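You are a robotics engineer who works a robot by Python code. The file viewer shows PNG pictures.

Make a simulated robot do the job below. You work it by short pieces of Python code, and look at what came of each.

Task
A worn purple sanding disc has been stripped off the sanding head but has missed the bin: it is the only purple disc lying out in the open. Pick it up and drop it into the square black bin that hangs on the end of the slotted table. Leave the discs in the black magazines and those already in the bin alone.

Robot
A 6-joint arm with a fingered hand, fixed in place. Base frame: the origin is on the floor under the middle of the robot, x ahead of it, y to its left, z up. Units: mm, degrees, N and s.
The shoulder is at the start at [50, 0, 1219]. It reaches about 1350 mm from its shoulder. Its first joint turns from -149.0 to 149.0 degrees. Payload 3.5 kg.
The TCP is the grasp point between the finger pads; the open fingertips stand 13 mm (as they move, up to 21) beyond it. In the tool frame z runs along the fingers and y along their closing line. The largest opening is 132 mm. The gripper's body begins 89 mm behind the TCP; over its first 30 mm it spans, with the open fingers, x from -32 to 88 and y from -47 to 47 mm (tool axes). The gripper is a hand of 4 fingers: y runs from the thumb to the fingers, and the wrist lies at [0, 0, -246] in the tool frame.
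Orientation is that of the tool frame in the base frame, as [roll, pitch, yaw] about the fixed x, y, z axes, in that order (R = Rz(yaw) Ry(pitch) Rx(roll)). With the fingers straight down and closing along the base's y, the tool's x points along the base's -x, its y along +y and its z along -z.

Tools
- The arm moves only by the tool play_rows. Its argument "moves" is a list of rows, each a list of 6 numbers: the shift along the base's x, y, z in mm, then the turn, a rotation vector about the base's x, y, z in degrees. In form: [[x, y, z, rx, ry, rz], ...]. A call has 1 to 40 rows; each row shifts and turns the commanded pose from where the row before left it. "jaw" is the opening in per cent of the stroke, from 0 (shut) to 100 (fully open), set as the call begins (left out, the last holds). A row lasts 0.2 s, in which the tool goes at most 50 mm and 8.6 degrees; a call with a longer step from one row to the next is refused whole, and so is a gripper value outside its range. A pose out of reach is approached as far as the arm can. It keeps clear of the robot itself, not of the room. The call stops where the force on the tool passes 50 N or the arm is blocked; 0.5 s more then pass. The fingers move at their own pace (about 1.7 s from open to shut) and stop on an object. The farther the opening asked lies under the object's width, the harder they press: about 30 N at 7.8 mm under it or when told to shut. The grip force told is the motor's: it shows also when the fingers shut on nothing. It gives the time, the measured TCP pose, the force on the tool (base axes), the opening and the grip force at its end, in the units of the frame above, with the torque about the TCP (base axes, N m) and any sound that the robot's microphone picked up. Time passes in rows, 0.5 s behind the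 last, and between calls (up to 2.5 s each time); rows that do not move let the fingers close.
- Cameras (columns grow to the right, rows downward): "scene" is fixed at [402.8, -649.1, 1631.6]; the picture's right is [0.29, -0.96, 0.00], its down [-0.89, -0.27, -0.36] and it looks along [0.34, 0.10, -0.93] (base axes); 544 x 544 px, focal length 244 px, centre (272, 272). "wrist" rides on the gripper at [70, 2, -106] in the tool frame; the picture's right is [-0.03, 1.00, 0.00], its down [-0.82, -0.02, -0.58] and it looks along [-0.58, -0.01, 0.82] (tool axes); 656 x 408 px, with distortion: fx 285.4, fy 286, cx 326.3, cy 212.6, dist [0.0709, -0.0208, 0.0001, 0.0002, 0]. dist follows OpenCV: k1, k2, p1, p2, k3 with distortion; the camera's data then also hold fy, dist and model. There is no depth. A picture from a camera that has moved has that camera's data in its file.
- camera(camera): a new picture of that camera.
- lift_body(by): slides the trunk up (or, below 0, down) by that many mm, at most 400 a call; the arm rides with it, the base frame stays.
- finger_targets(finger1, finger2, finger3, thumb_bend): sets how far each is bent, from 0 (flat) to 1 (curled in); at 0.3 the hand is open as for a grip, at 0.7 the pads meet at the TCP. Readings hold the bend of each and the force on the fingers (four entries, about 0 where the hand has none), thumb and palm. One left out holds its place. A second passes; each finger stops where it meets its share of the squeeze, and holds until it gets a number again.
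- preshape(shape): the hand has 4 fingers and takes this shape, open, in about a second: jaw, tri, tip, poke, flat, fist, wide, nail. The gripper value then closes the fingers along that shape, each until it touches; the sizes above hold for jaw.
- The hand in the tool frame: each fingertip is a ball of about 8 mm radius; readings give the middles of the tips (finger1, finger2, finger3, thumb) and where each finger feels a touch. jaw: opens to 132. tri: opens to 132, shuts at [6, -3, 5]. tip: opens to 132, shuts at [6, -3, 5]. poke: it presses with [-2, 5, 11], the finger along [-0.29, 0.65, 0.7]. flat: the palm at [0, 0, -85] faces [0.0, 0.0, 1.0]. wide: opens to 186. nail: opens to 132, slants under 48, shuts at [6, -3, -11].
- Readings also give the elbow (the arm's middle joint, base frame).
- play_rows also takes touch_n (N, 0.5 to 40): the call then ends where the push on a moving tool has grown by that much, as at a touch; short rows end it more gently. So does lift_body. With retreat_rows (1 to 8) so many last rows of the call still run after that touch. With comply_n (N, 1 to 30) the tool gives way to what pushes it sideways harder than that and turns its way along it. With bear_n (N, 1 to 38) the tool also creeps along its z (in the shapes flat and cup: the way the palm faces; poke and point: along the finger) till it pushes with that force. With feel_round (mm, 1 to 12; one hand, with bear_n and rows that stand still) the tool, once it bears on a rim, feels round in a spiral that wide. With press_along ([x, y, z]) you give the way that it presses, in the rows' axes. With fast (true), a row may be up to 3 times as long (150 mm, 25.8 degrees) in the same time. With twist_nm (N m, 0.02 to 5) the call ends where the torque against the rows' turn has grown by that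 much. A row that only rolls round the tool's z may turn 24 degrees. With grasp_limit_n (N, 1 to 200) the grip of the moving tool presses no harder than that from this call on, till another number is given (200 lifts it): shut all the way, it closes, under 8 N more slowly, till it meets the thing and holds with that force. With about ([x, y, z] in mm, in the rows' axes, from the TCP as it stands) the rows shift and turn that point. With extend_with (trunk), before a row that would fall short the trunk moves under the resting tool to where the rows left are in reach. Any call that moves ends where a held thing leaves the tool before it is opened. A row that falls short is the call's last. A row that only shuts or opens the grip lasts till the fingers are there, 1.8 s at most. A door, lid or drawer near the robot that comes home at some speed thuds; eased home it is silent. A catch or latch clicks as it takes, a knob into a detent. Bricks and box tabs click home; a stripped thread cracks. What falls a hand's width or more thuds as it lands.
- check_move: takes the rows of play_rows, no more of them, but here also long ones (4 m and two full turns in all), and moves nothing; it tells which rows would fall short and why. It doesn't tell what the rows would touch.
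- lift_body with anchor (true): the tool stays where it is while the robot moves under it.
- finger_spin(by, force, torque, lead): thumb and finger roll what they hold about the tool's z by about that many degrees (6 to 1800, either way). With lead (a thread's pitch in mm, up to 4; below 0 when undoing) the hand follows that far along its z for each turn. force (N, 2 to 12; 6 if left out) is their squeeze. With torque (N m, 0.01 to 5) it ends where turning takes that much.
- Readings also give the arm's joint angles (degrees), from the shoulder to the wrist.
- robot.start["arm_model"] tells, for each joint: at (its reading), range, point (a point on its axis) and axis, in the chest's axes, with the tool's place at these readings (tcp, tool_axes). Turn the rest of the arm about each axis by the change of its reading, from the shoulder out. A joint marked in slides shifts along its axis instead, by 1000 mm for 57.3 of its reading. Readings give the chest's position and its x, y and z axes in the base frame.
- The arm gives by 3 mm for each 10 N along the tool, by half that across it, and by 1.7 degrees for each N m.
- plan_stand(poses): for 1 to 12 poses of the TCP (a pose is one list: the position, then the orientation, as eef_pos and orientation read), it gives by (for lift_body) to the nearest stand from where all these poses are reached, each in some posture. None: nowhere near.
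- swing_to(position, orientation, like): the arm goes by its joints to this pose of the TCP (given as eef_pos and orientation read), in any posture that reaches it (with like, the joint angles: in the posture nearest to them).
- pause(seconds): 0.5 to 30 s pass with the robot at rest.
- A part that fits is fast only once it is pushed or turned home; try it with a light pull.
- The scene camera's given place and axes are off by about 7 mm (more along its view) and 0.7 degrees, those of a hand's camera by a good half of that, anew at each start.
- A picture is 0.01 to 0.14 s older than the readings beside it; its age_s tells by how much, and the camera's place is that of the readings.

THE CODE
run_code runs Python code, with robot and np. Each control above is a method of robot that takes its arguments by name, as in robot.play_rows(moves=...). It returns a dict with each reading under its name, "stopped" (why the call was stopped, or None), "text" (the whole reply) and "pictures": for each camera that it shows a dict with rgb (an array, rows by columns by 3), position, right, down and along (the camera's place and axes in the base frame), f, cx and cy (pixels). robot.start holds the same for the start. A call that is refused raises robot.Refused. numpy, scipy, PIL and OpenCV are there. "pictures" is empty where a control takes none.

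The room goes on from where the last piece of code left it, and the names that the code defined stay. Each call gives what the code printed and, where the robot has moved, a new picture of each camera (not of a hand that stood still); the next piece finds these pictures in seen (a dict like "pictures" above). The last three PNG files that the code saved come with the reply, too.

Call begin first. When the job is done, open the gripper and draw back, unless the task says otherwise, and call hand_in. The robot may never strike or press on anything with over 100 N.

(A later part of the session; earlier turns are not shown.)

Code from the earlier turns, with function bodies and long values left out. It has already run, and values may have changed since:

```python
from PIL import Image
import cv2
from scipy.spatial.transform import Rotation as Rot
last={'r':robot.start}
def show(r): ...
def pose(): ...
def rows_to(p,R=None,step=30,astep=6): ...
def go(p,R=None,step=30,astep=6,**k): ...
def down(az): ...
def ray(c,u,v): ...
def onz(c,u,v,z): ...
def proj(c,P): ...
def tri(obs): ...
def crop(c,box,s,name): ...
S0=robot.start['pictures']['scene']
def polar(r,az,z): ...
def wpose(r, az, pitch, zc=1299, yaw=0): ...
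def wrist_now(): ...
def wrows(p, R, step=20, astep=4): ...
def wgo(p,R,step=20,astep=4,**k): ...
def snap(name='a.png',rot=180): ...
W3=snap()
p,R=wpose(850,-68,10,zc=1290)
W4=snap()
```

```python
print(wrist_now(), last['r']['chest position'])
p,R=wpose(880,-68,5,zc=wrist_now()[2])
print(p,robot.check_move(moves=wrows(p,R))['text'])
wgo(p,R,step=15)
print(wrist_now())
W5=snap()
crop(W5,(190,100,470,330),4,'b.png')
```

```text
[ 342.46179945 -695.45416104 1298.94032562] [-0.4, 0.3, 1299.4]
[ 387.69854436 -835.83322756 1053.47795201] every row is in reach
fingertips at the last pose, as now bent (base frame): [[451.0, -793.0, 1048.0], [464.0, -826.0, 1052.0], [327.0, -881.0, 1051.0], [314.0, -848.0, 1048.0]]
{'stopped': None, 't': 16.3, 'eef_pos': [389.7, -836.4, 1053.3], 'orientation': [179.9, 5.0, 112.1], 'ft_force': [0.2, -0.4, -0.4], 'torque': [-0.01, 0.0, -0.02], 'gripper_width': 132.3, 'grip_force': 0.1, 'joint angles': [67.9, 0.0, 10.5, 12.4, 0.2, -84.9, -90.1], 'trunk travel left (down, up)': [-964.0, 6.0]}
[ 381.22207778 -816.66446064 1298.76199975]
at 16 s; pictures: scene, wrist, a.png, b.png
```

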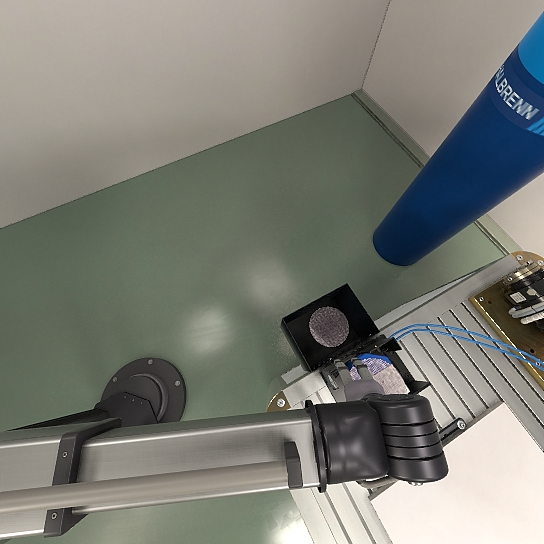

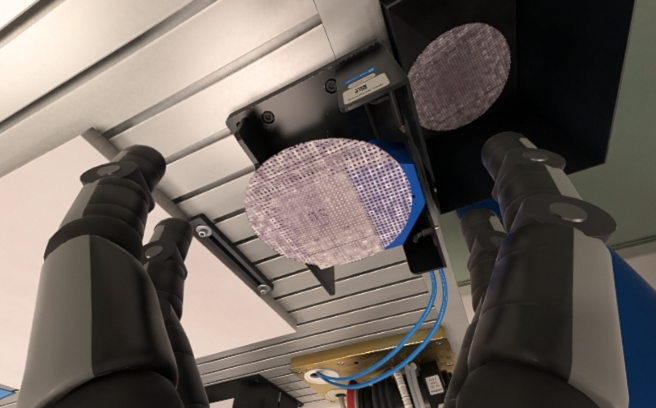

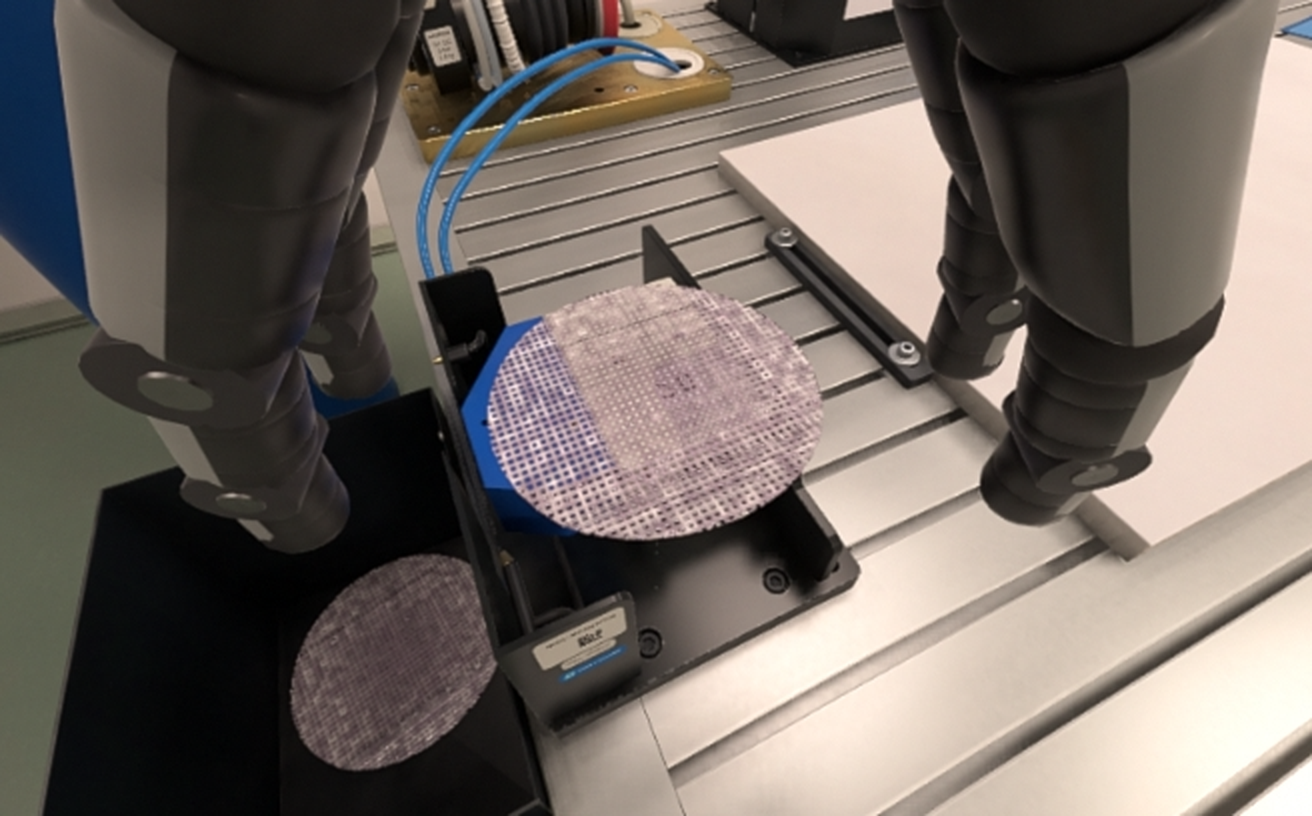

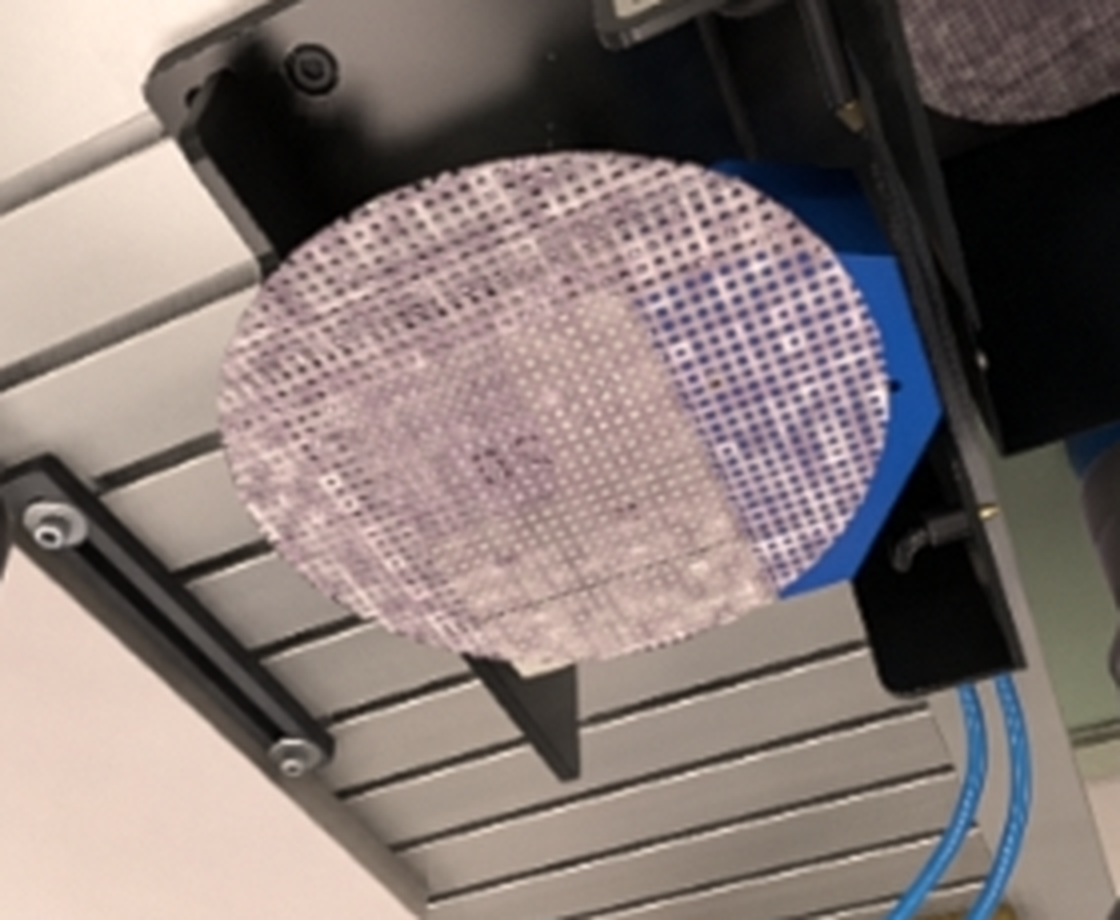

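```python
from scipy.optimize import least_squares
def cv_(pts,x0,y0,s): return [((u+.5)/s-.5+x0,(v+.5)/s-.5+y0) for u,v in pts]
E={'W5':(W5,cv_([(217,420),(240,340),(290,258),(350,213),(440,175),(520,155),(600,150),(700,168),(780,210),(840,275),(880,350),(890,410),(875,485),(830,555),(778,598),(690,640),(600,660),(465,655),(370,622),(290,565),(240,495)],190,100,4)),
'W4':(W4,cv_([(248,435),(270,378),(350,327),(450,297),(560,285),(660,297),(740,340),(785,405),(785,460),(750,520),(700,553),(620,582),(460,592),(370,575),(290,525),(257,475)],190,100,4)),
'W3':(W3,cv_([(248,425),(275,372),(350,335),(450,317),(560,311),(650,330),(715,375),(737,430),(715,485),(655,525),(570,553),(440,558),(340,530),(275,482)],190,100,4)),
'S0':(S0,cv_([(433,620),(445,560),(480,515),(560,490),(620,500),(660,522),(710,580),(740,700),(715,770),(660,815),(610,825),(540,805),(480,755),(445,690)],260,260,5))}
def fit(keys):
    def res(q):
        C=q[:3];n=np.array([q[3],q[4],1]);n/=np.linalg.norm(n);out=[]
        for k in keys:
            c,pts=E[k]
            for u,v in pts:
                o,d=ray(c,u,v);P=o+d*((C-o)@n)/(d@n);out.append(np.linalg.norm(P-C)-q[5])
        return out
    s=least_squares(res,[424,-920,955,0,0,75]);return s.x.round(3),np.std(s.fun).round(2)
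print(fit(['W3','W4','W5']));print(fit(['W3','W4','W5','S0']))
def t3(name,a,b,c_):
    print(name,tri([(W,*cv_([q],190,100,4)[0]) for W,q in ((W3,a),(W4,b),(W5,c_)) if q is not None]))
t3('far rib tip',(518,612),(543,660),(575,778))
t3('far wall corner',(835,570),(897,603),(1025,665))
t3('bolt',(297,118),(308,107),(312,68))
t3('blue dot',(740,421),(793,423),(895,385))
t3('label plate corner',(530,260),(565,220),(612,47))
t3('base corner',(163,130),(165,130),(147,95))
t3('clamp screw',(97,412),(94,453),(48,534))
t3('beige corner',(475,568),(500,603),(525,677))
t3('rib knee',(276,290),(283,292),(268,255))
```

```text
(array([ 4.23656e+02, -9.17449e+02,  9.60095e+02,  3.30000e-02,
       -8.00000e-03,  7.35210e+01]), np.float64(1.21))
(array([ 4.24324e+02, -9.16799e+02,  9.60249e+02,  4.20000e-02,
       -1.30000e-02,  7.42260e+01]), np.float64(1.76))
far rib tip (array([  478.5, -1045.4,   949.7]), [1.1, 0.9, 0.5])
far wall corner (array([ 557.8, -936.4,  966.2]), [0.8, 0.7, 0.6])
bolt (array([ 347.5, -890.5,  870.4]), [0.9, 1.2, 0.3])
blue dot (array([ 484.6, -875. ,  958.4]), [1.0, 0.8, 0.5])
label plate corner (array([ 399.4, -827.7,  962.1]), [1.0, 1.2, 0.9])
base corner (array([ 310.2, -913.2,  869.2]), [0.3, 0.2, 0.3])
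clamp screw (array([  301.6, -1079.9,   872.5]), [0.5, 0.2, 0.5])
beige corner (array([ 442.9, -993.4,  959.6]), [0.9, 1.2, 0.3])
rib knee (array([ 350.8, -917. ,  917.3]), [0.6, 0.6, 0.7])
at 16 s; pictures: none, as the robot has not moved
```

```python
C=np.array([424,-917,960.]);A=np.array([1,-1,0])/2**.5;B=np.array([1,1,0])/2**.5;Z=np.array([0,0,1.])
def ab(P): d=np.array(P)-C; return np.array([d@A,d@B,P[2]]).round(1)
def P_(a,b,z): return np.array([C[0],C[1],0])+a*A+b*B+z*Z
def ortho(c,z,name,ra=(-130,140),rb=(-110,130),s=4):
    aa,bb=np.meshgrid(np.arange(ra[0],ra[1],1/s),np.arange(rb[1],rb[0],-1/s))
    P=np.array([C[0],C[1],z])+aa.reshape(-1,1)*A+bb.reshape(-1,1)*B
    uv=proj(c,P).reshape(*aa.shape,2).astype(np.float32)
    im=cv2.remap(c['rgb'],uv[...,0],uv[...,1],cv2.INTER_CUBIC)
    for a in range(-200,300,20):
        for b in range(-200,320,20):
            x,y=int((a-ra[0])*s),int((rb[1]-b)*s)
            cv2.circle(im,(x,y),2,(0,255,0) if a and b else (255,0,0),-1)
    Image.fromarray(im).save(name)
ortho(W5,960,'a.png');ortho(W3,960,'b.png')
def Rg(pitch):
    z=A*np.cos(np.radians(pitch))-Z*np.sin(np.radians(pitch)); x=B; y=np.cross(z,x)
    return Rot.from_matrix(np.c_[x,y,z])
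p,R=wpose(650,-78,5,zc=wrist_now()[2]); wgo(p,R)
pt=P_(-170,-5,wrist_now()[2])
print(robot.check_move(moves=wrows(pt,Rg(0)))['text'])
```

```text
{'stopped': None, 't': 19.6, 'eef_pos': [188.9, -658.3, 1054.2], 'orientation': [-180.0, 5.2, 101.9], 'ft_force': [-0.3, 0.4, -0.4], 'torque': [-0.03, 0.0, -0.01], 'gripper_width': 132.3, 'grip_force': 0.0, 'joint angles': [78.1, 0.0, 4.0, 5.8, 0.0, -84.8, -90.0], 'trunk travel left (down, up)': [-964.0, 6.0]}
every row is in reach
fingertips at the last pose, as now bent (base frame): [[317.0, -790.0, 1374.0], [291.0, -815.0, 1375.0], [291.0, -815.0, 1227.0], [316.0, -790.0, 1226.0]]
at 20 s; pictures: scene, wrist, a.png, b.png
```

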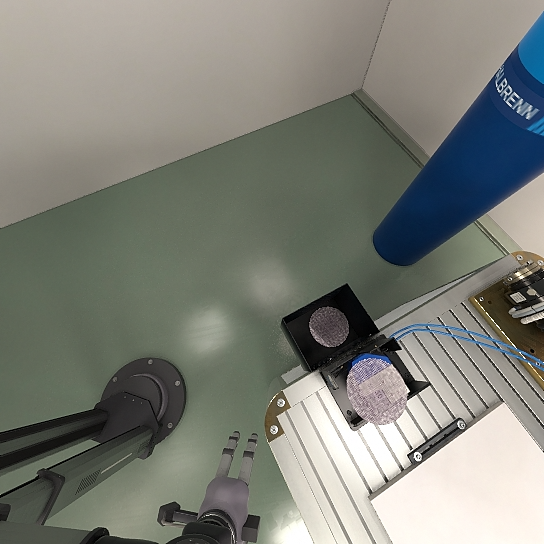

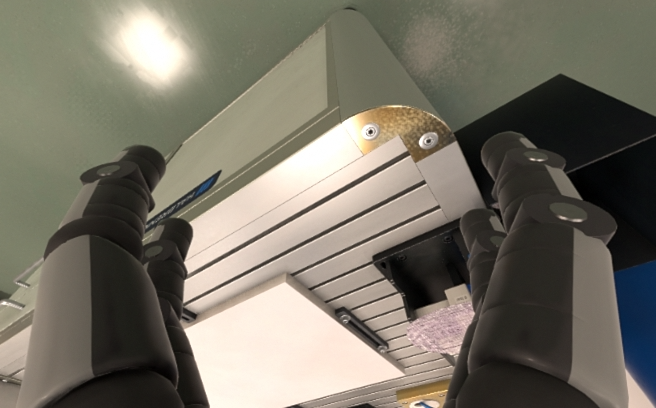

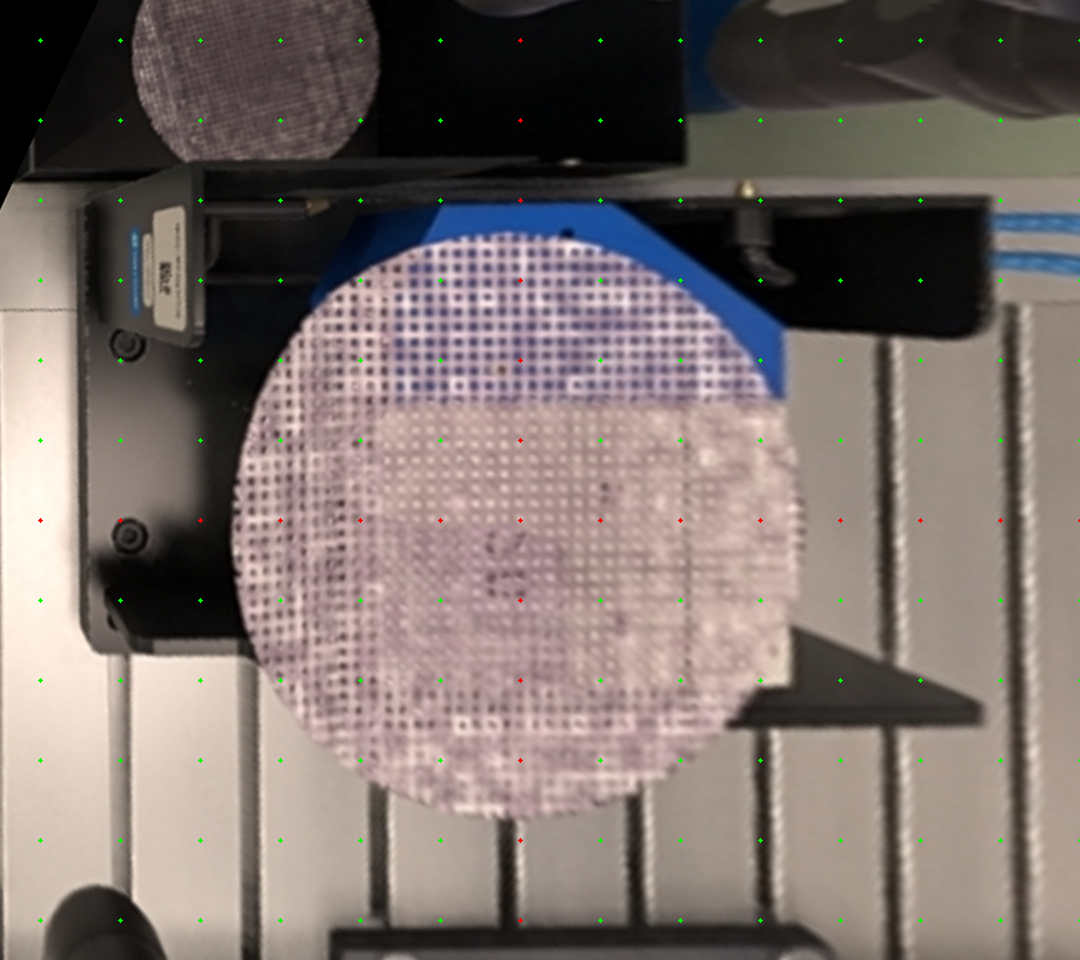

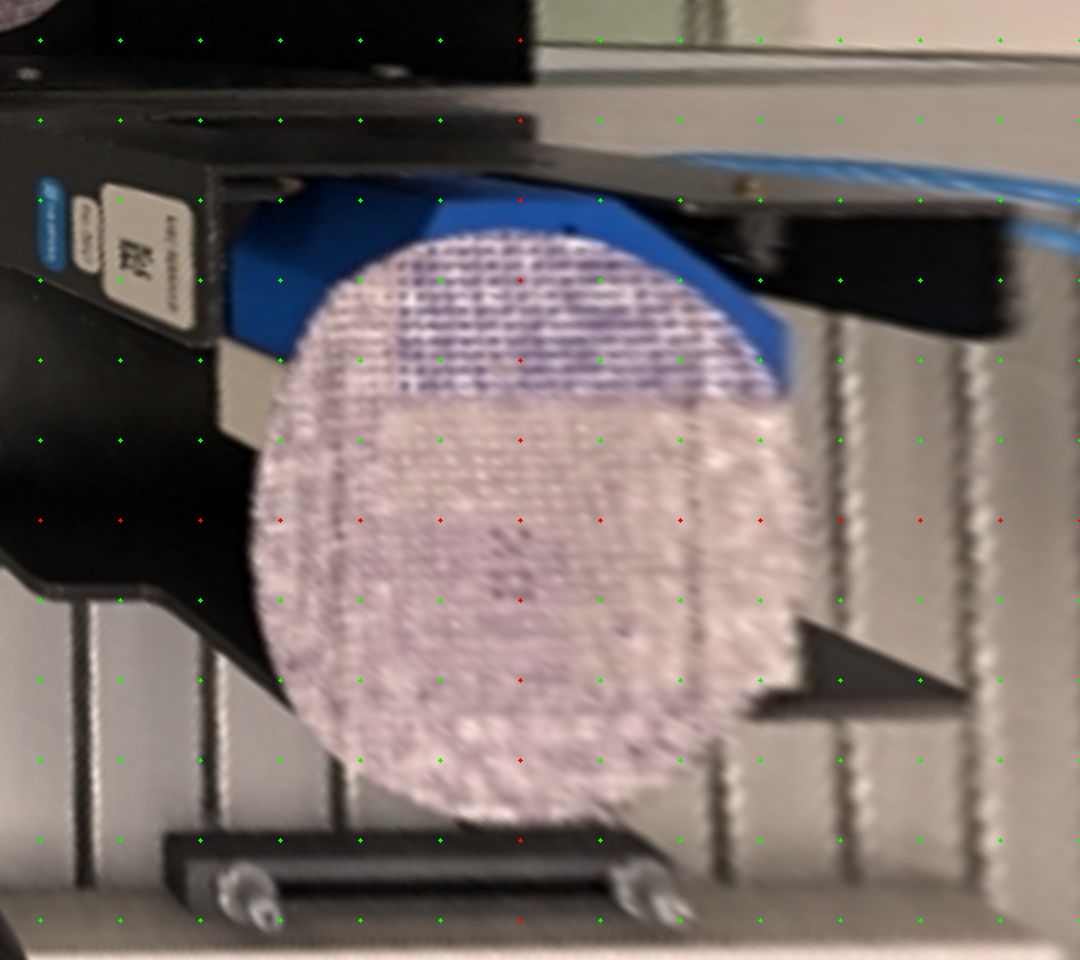

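```python
pt=P_(-170,-5,wrist_now()[2])
wgo(pt,Rg(0),jaw=50)
print(last['r']['text'])
show(robot.lift_body(by=-240))
W6=snap(rot=0)
```

```text
{'stopped': None, 't': 25.4, 'eef_pos': [300.0, -799.8, 1299.6], 'orientation': [90.0, 0.3, 45.2], 'ft_force': [0.2, 1.1, 0.3], 'torque': [-0.04, -0.01, -0.02], 'gripper_width': 66.1, 'grip_force': 0.0, 'joint angles': [83.1, 0.0, 3.5, 5.1, 90.0, -38.2, -90.3], 'trunk travel left (down, up)': [-964.0, 6.0]}
t: 25.4
eef_pos: [300.0, -799.8, 1299.6]
orientation: [90.0, 0.3, 45.2]
ft_force: [0.2, 1.1, 0.3]
torque: [-0.04, -0.01, -0.02]
gripper_width: 66.1
grip_force: 0.0
shape: jaw
bend: [0.5, 0.5, 0.5, 0.5]
finger forces: [0.0, 0.1, 0.0, 0.1, 0.1, 0.0]
fingertips: [[17.7, 41.0, 5.1], [-17.7, 41.0, 5.2], [-17.9, -40.7, 4.5], [17.8, -40.1, 5.5]]
joint angles: [83.1, 0.0, 3.5, 5.1, 90.0, -38.2, -90.3]
elbow: [115.7, -528.2, 1300.0]
joints allow a turn about the tool's z of: [0.0, 0.0]
trunk travel left (down, up): [-964.0, 6.0]
chest position: [0.6, -0.3, 1300.3]
chest axes: [[1.0, 0.0, 0.0], [0.0, 1.0, 0.0], [0.0, 0.0, 1.0]]
{'stopped': None, 't': 28.6, 'eef_pos': [300.5, -799.7, 1059.3], 'orientation': [90.0, 0.3, 45.2], 'ft_force': [-0.5, 0.6, 0.2], 'torque': [-0.01, -0.02, 0.01], 'gripper_width': 66.1, 'grip_force': 0.0, 'joint angles': [83.1, 0.0, 3.5, 5.1, 89.9, -38.2, -90.2], 'trunk travel left (down, up)': [-724.0, 246.0]}
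at 29 s; pictures: scene, wrist, a.png
```

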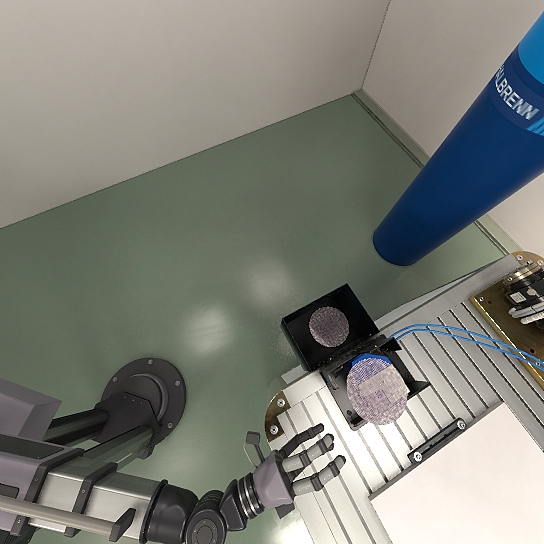

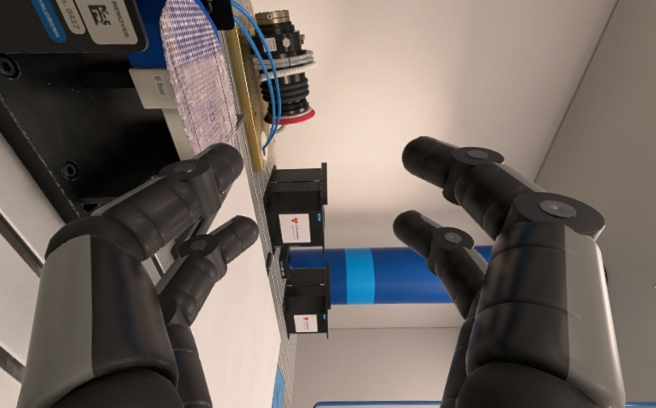

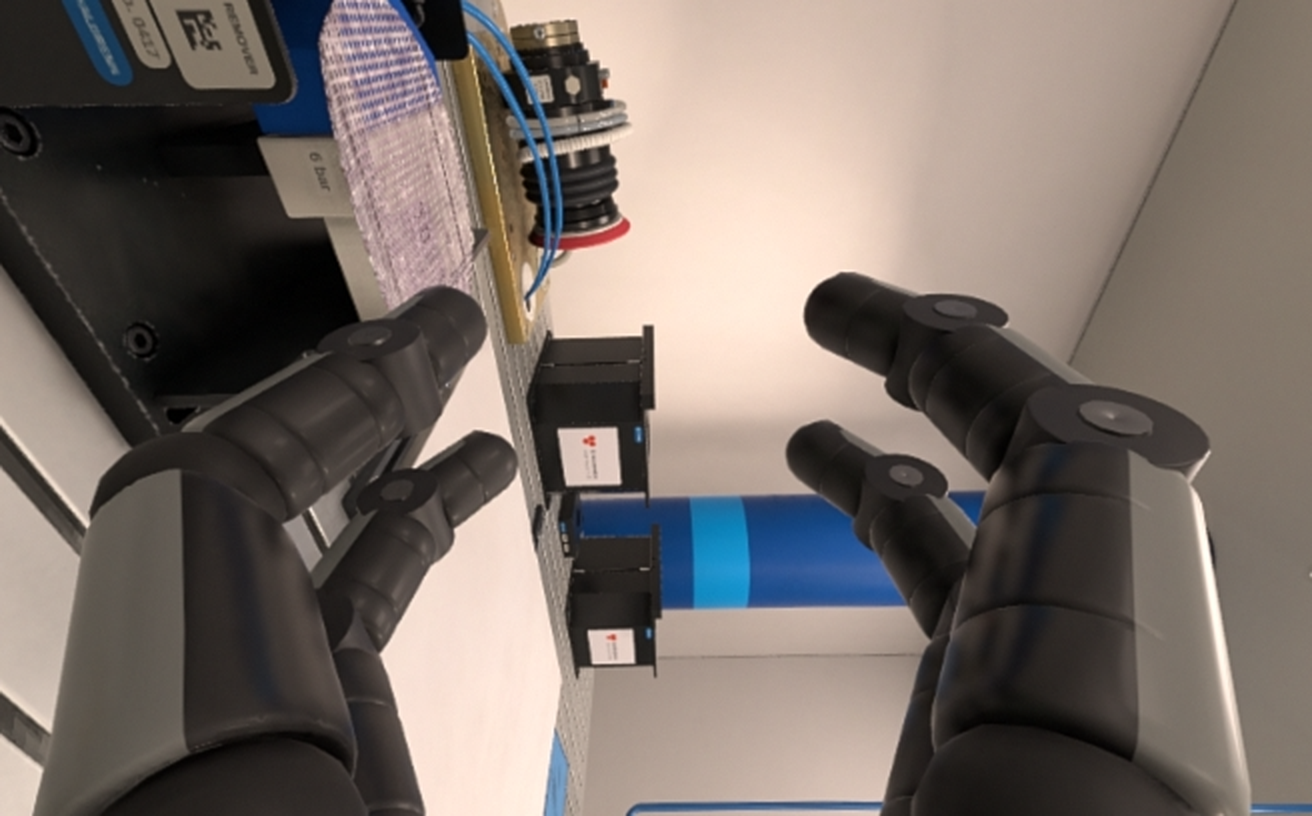

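```python
show(robot.play_rows(moves=[[0]*6]*2,jaw=35))
show(robot.lift_body(by=-95,touch_n=5))
W7=snap(rot=90)
im=Image.fromarray(W7['rgb']).rotate(90,expand=True); im.resize((816,1312),Image.LANCZOS).save('a.png')
```

```text
{'stopped': None, 't': 29.8, 'eef_pos': [300.5, -799.8, 1059.2], 'orientation': [90.1, 0.3, 45.2], 'ft_force': [-0.1, 0.1, -0.5], 'torque': [0.0, -0.01, 0.03], 'gripper_width': 45.4, 'grip_force': 0.0, 'joint angles': [83.1, 0.0, 3.5, 5.1, 89.9, -38.2, -90.2], 'trunk travel left (down, up)': [-724.0, 246.0]}
{'stopped': None, 't': 36.3, 'eef_pos': [299.1, -799.7, 963.6], 'orientation': [89.8, 0.3, 45.0], 'ft_force': [0.8, -0.2, 0.3], 'torque': [0.01, 0.02, 0.0], 'gripper_width': 45.5, 'grip_force': 0.0, 'joint angles': [83.1, 0.0, 3.5, 5.1, 90.3, -38.2, -90.5], 'trunk travel left (down, up)': [-629.0, 341.0]}
at 36 s; pictures: scene, wrist, a.png
```

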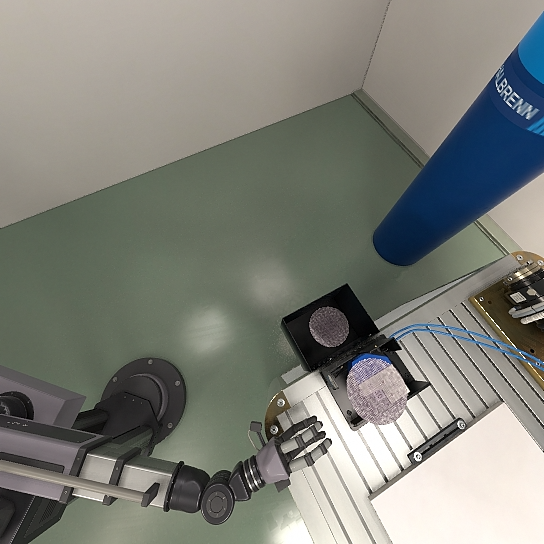

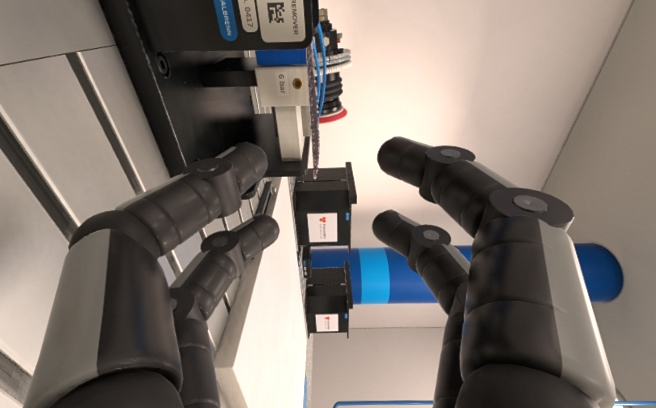

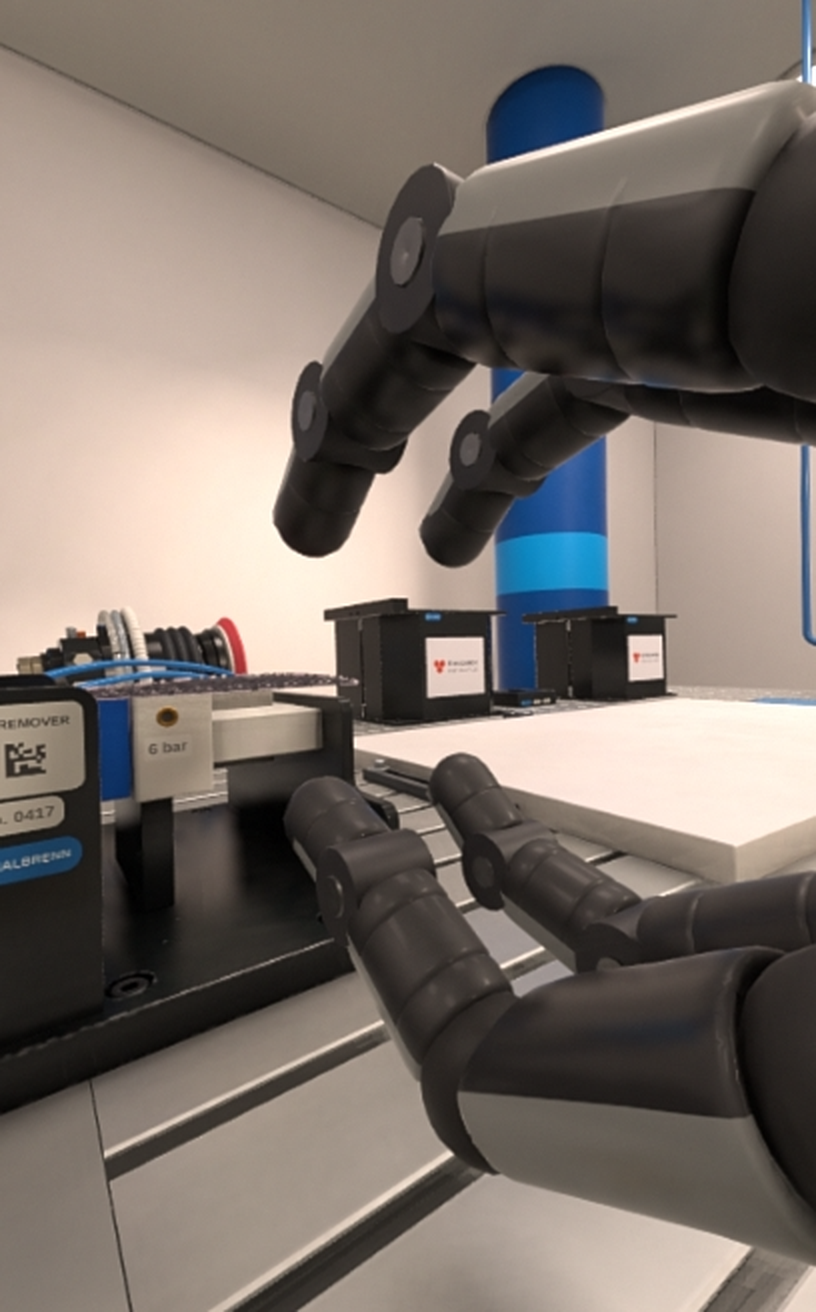

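```python
def overlay(c,name,box=(230,0,430,260),s=5,zs=(960,)):
    im=np.array(Image.fromarray(c['rgb']).crop(box).resize(((box[2]-box[0])*s,(box[3]-box[1])*s),Image.LANCZOS))
    def dot(P,col,r=2):
        for u,v in proj(c,P): cv2.circle(im,(int((u+.5-box[0])*s),int((v+.5-box[1])*s)),r,col,-1)
    th=np.radians(np.arange(90,271,10))
    for z in zs: dot(np.array([P_(75*np.cos(t),75*np.sin(t),z) for t in th]),(0,255,0))
    p,R=pose(); dot(p+R.apply(np.array(last['r']['fingertips'])),(255,0,0),5)
    Image.fromarray(im).rotate(90,expand=True).save(name)
overlay(W7,'a.png')
p,R=pose();print(ab(p))
go(P_(-105,-3,p[2]),Rg(0),step=8,touch_n=3)
W8=robot.camera(camera='wrist')['pictures']['wrist']
overlay(W8,'b.png');print(ab(pose()[0]))
```

```text
[-171.3   -5.4  963.6]
{'stopped': None, 't': 39.3, 'eef_pos': [348.9, -845.2, 963.7], 'orientation': [89.9, -0.1, 45.1], 'ft_force': [0.4, 0.6, -0.1], 'torque': [-0.02, -0.01, -0.04], 'gripper_width': 45.5, 'grip_force': 0.1, 'joint angles': [79.6, 0.0, 5.0, 6.6, 90.2, -34.6, -90.0], 'trunk travel left (down, up)': [-629.0, 341.0]}
[-103.9   -2.3  963.7]
at 39 s; pictures: scene, wrist, a.png, b.png
```

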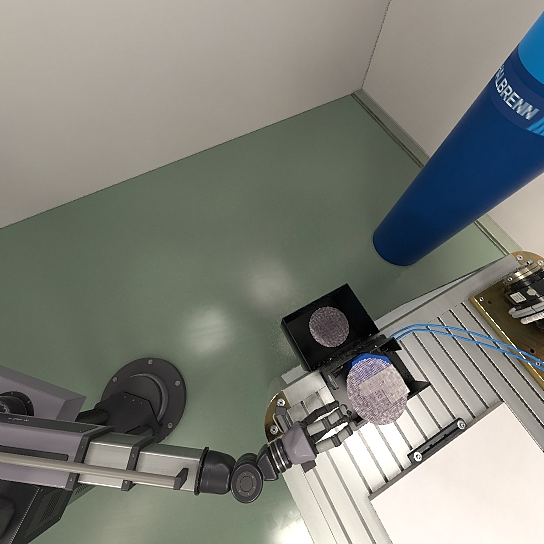

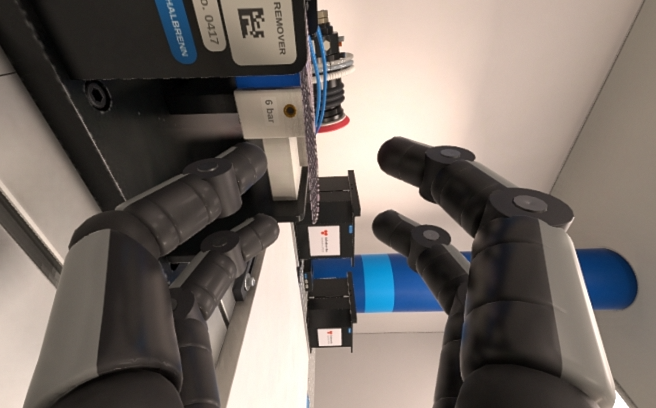

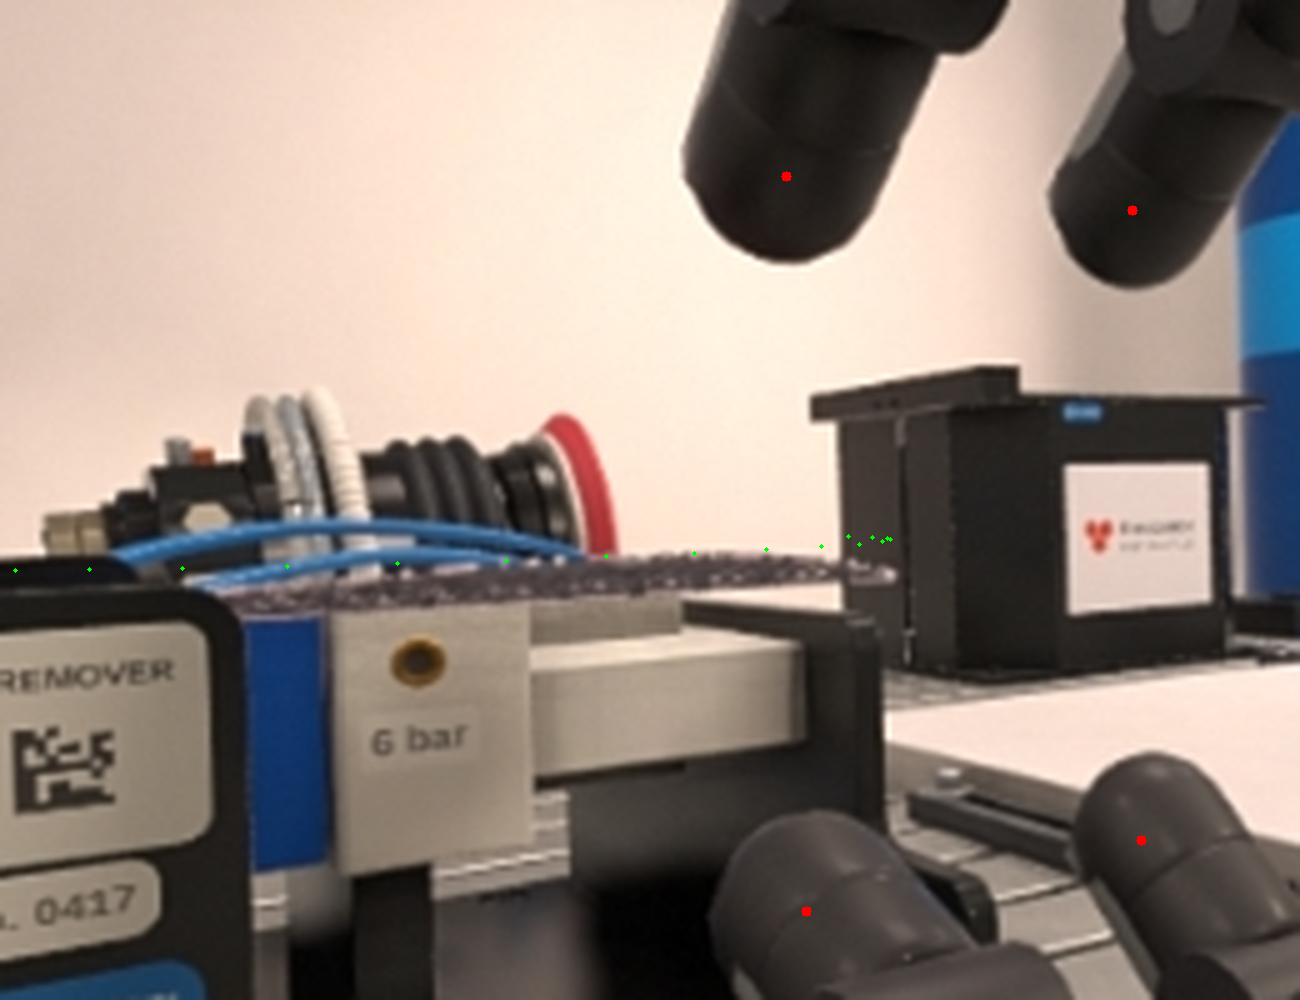

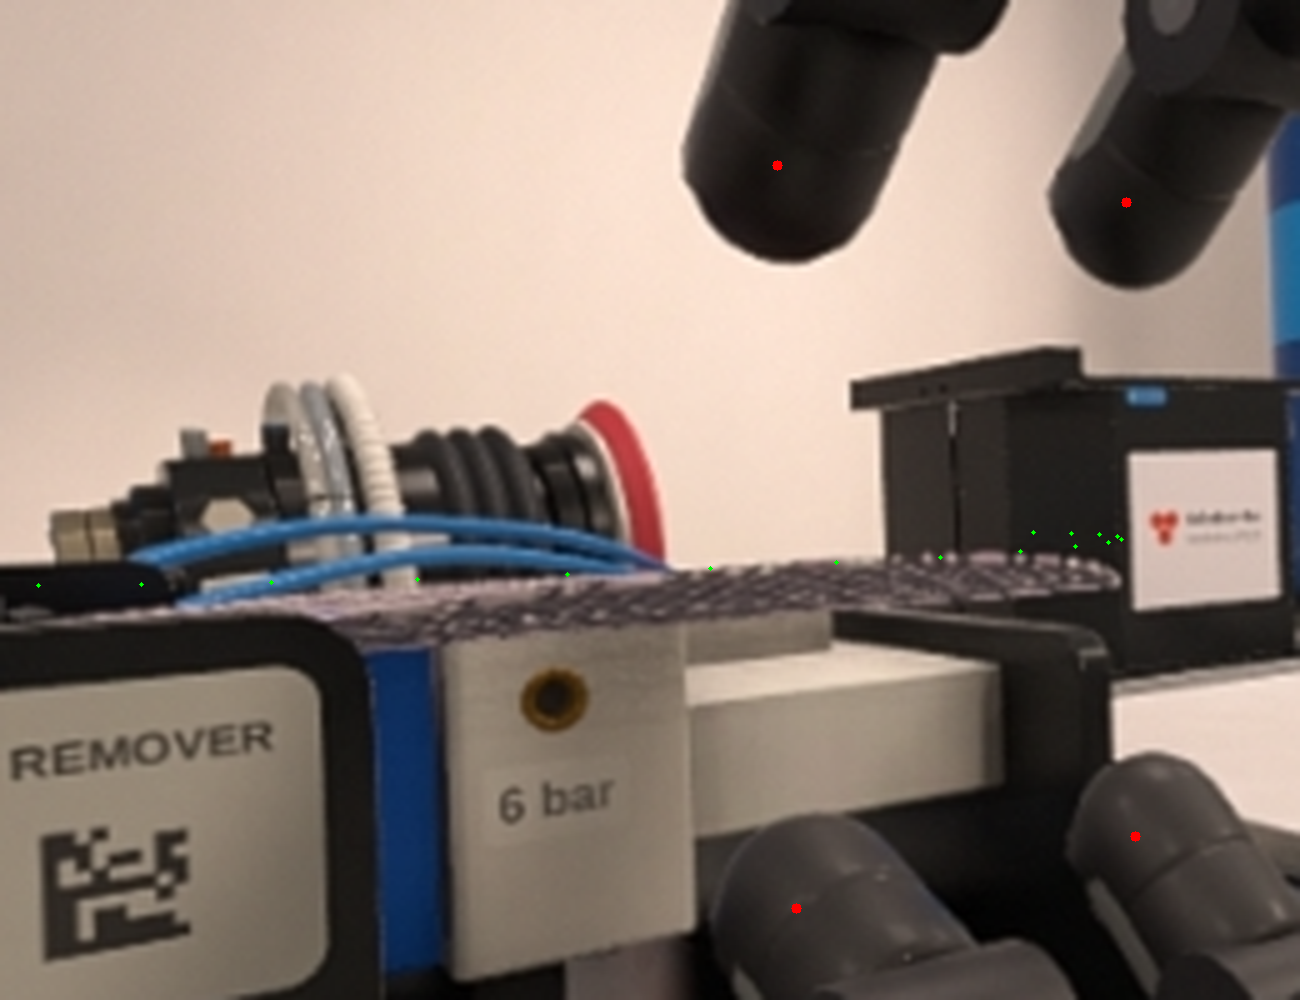

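```python
P,e=tri([(W7,296.8,83.0),(W8,289.6,110.2)]);print('front face',ab(P),e)
show(robot.lift_body(by=-4.5))
p,R=pose()
go(P_(-58,-3,p[2]),Rg(0),step=5,touch_n=2.5)
W9=robot.camera(camera='wrist')['pictures']['wrist']
overlay(W9,'b.png',box=(230,60,430,320));print(ab(pose()[0]));print(last['r']['text'])
```

```text
front face [-25.5  14.8 942.4] [0.0, 0.0]
{'stopped': None, 't': 39.9, 'eef_pos': [348.0, -844.8, 959.9], 'orientation': [90.2, -0.2, 45.0], 'ft_force': [-0.6, -0.5, -0.4], 'torque': [-0.04, -0.02, 0.01], 'gripper_width': 45.5, 'grip_force': 0.0, 'joint angles': [79.6, 0.0, 5.0, 6.6, 89.8, -34.6, -89.7], 'trunk travel left (down, up)': [-624.0, 346.0]}
{'stopped': None, 't': 42.3, 'eef_pos': [381.1, -879.5, 959.6], 'orientation': [89.8, -0.2, 45.1], 'ft_force': [0.2, 0.1, 0.7], 'torque': [0.01, 0.02, 0.02], 'gripper_width': 45.5, 'grip_force': 0.1, 'joint angles': [77.5, 0.0, 6.2, 7.7, 90.3, -32.6, -90.1], 'trunk travel left (down, up)': [-624.0, 346.0]}
[-56.9  -3.8 959.6]
t: 42.3
eef_pos: [381.1, -879.5, 959.6]
orientation: [89.8, -0.2, 45.1]
ft_force: [0.2, 0.1, 0.7]
torque: [0.01, 0.02, 0.02]
gripper_width: 45.5
grip_force: 0.1
shape: jaw
bend: [0.56, 0.56, 0.56, 0.56]
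finger forces: [0.1, 0.0, 0.0, 0.0, 0.0, 0.0]
fingertips: [[18.6, 30.3, 4.7], [-17.8, 31.1, 4.9], [-17.8, -30.9, 5.5], [18.5, -30.9, 4.5]]
joint angles: [77.5, 0.0, 6.2, 7.7, 90.3, -32.6, -90.1]
elbow: [185.1, -606.3, 960.1]
joints allow a turn about the tool's z of: [260.0, -80.0]
trunk travel left (down, up): [-624.0, 346.0]
chest position: [0.1, 0.1, 959.8]
chest axes: [[1.0, 0.0, 0.0], [0.0, 1.0, 0.0], [0.0, 0.0, 1.0]]
at 42 s; pictures: scene, wrist, b.png
```

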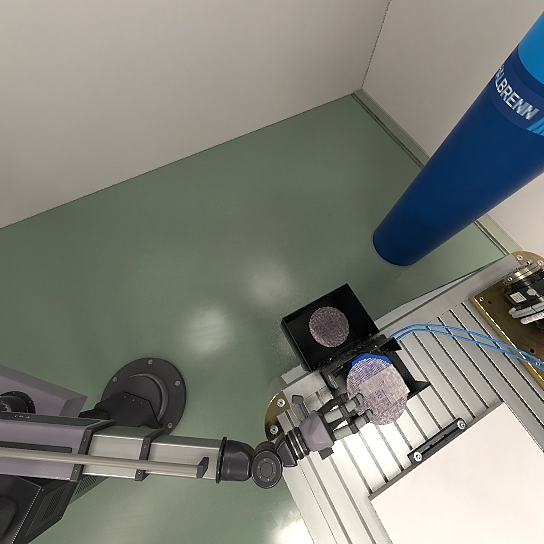

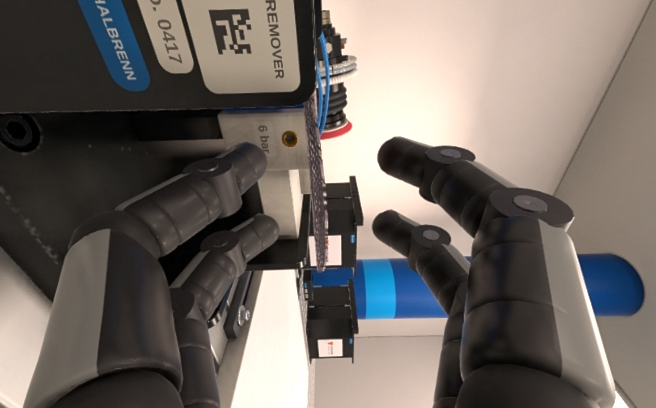

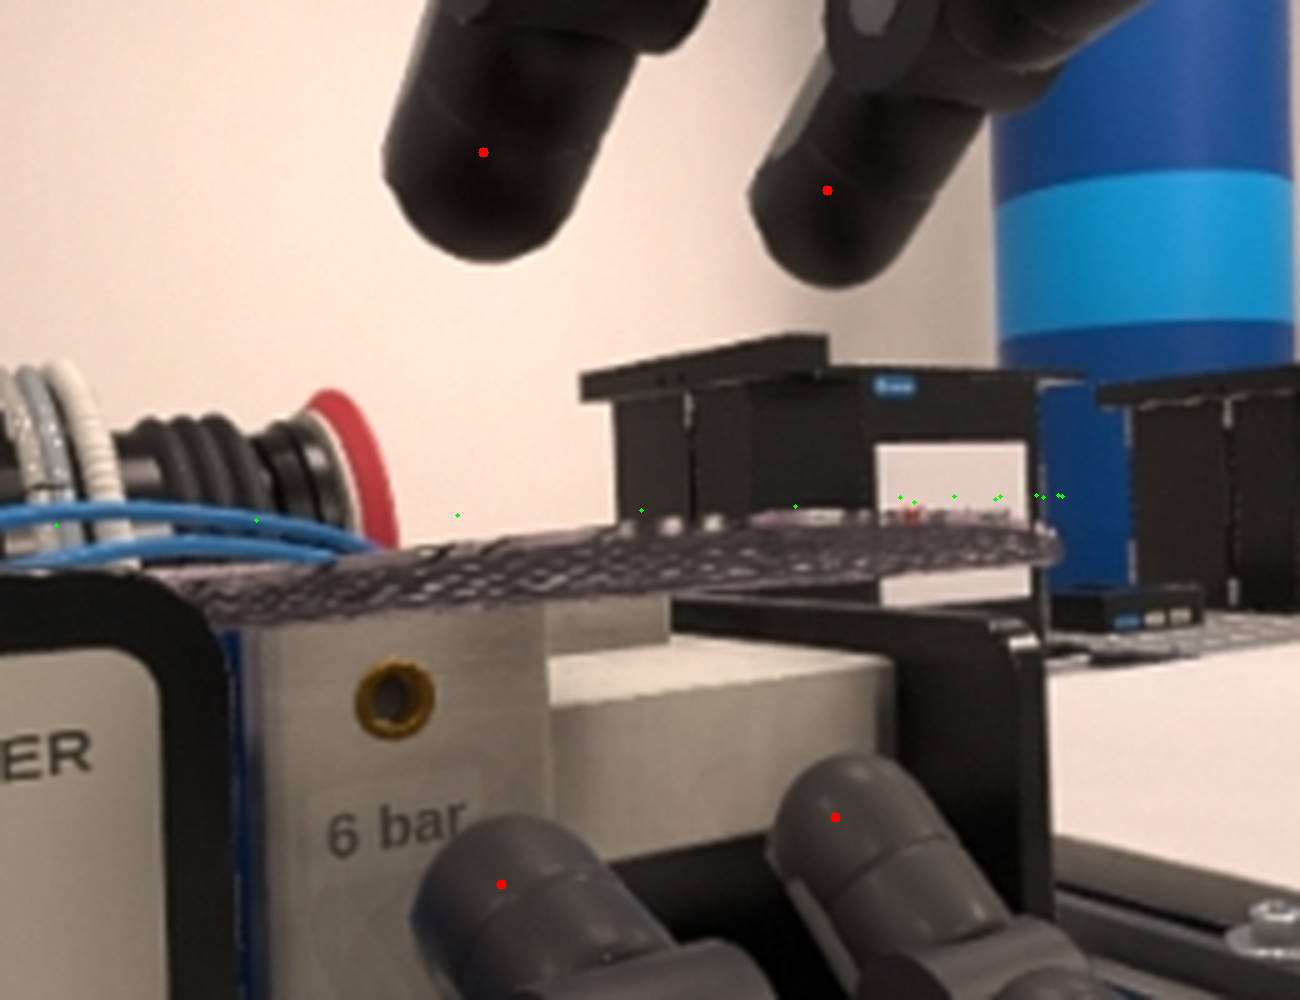

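```python
P,e=tri([(W7,296.8,83.0),(W8,289.6,110.2),(W9,289.8,138.2)]);print('front face',ab(P),e)
show(robot.lift_body(by=-1.5))
p,R=pose()
go(P_(-53,-3,p[2]),Rg(0),step=2.5,touch_n=2.5)
print(ab(pose()[0]))
show(robot.play_rows(moves=[[0]*6]*4,jaw=12,grasp_limit_n=12))
show(robot.play_rows(moves=[[0]*6]*6,jaw=0,grasp_limit_n=12))
print(last['r']['text'])
W10=robot.camera(camera='wrist')['pictures']['wrist']
overlay(W10,'b.png',box=(230,60,430,320))
```

```text
front face [-31.9  16.2 942.9] [0.2, 0.5, 0.4]
{'stopped': None, 't': 42.9, 'eef_pos': [380.8, -878.7, 960.0], 'orientation': [90.0, -0.2, 45.1], 'ft_force': [-0.4, -0.4, -0.2], 'torque': [-0.03, 0.02, 0.02], 'gripper_width': 45.5, 'grip_force': 0.0, 'joint angles': [77.5, 0.0, 6.1, 7.7, 90.0, -32.6, -89.8], 'trunk travel left (down, up)': [-623.0, 347.0]}
{'stopped': None, 't': 43.8, 'eef_pos': [385.7, -880.4, 957.3], 'orientation': [90.1, 0.4, 45.1], 'ft_force': [0.0, 0.1, -0.4], 'torque': [-0.03, 0.0, -0.01], 'gripper_width': 45.5, 'grip_force': 0.0, 'joint angles': [77.2, 0.0, 6.3, 7.8, 89.9, -32.3, -90.3], 'trunk travel left (down, up)': [-623.0, 347.0]}
[-53.   -1.2 957.3]
{'stopped': None, 't': 45.8, 'eef_pos': [385.8, -880.5, 957.0], 'orientation': [90.1, 0.3, 45.1], 'ft_force': [0.0, -0.3, -0.3], 'torque': [0.04, 0.02, -0.03], 'gripper_width': 15.5, 'grip_force': 0.1, 'joint angles': [77.2, 0.0, 6.3, 7.8, 89.8, -32.3, -90.1], 'trunk travel left (down, up)': [-623.0, 347.0]}
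{'stopped': None, 't': 48.2, 'eef_pos': [385.8, -880.5, 957.0], 'orientation': [90.1, 0.3, 45.1], 'ft_force': [-0.4, -0.6, 0.4], 'torque': [-0.02, -0.02, 0.01], 'gripper_width': 0.1, 'grip_force': 12.0, 'joint angles': [77.2, 0.0, 6.3, 7.8, 89.8, -32.3, -90.1], 'trunk travel left (down, up)': [-623.0, 347.0]}
t: 48.2
eef_pos: [385.8, -880.5, 957.0]
orientation: [90.1, 0.3, 45.1]
ft_force: [-0.4, -0.6, 0.4]
mean force: [-0.09, 0.07, 0.17]
torque: [-0.02, -0.02, 0.01]
gripper_width: 0.1
grip_force: 12.0
shape: jaw
bend: [0.71, 0.71, 0.71, 0.7]
finger forces: [9.8, 10.1, 10.0, 0.1, 9.9, 0.0]
fingertips: [[18.1, 6.8, 4.9], [-17.9, 6.6, 4.5], [-17.7, -4.8, 4.0], [17.7, -5.9, 5.3]]
touch: [[18.9, 1.4, 4.1], [-17.8, 0.8, 4.1], [-19.0, -1.2, 4.9], [17.7, -0.1, 5.2]]
joint angles: [77.2, 0.0, 6.3, 7.8, 89.8, -32.3, -90.1]
elbow: [187.8, -610.3, 961.6]
joints allow a turn about the tool's z of: [260.0, -80.0]
trunk travel left (down, up): [-623.0, 347.0]
chest position: [0.1, 0.1, 959.8]
chest axes: [[1.0, 0.0, 0.0], [0.0, 1.0, 0.0], [0.0, 0.0, 1.0]]
at 48 s; pictures: scene, wrist, b.png
```

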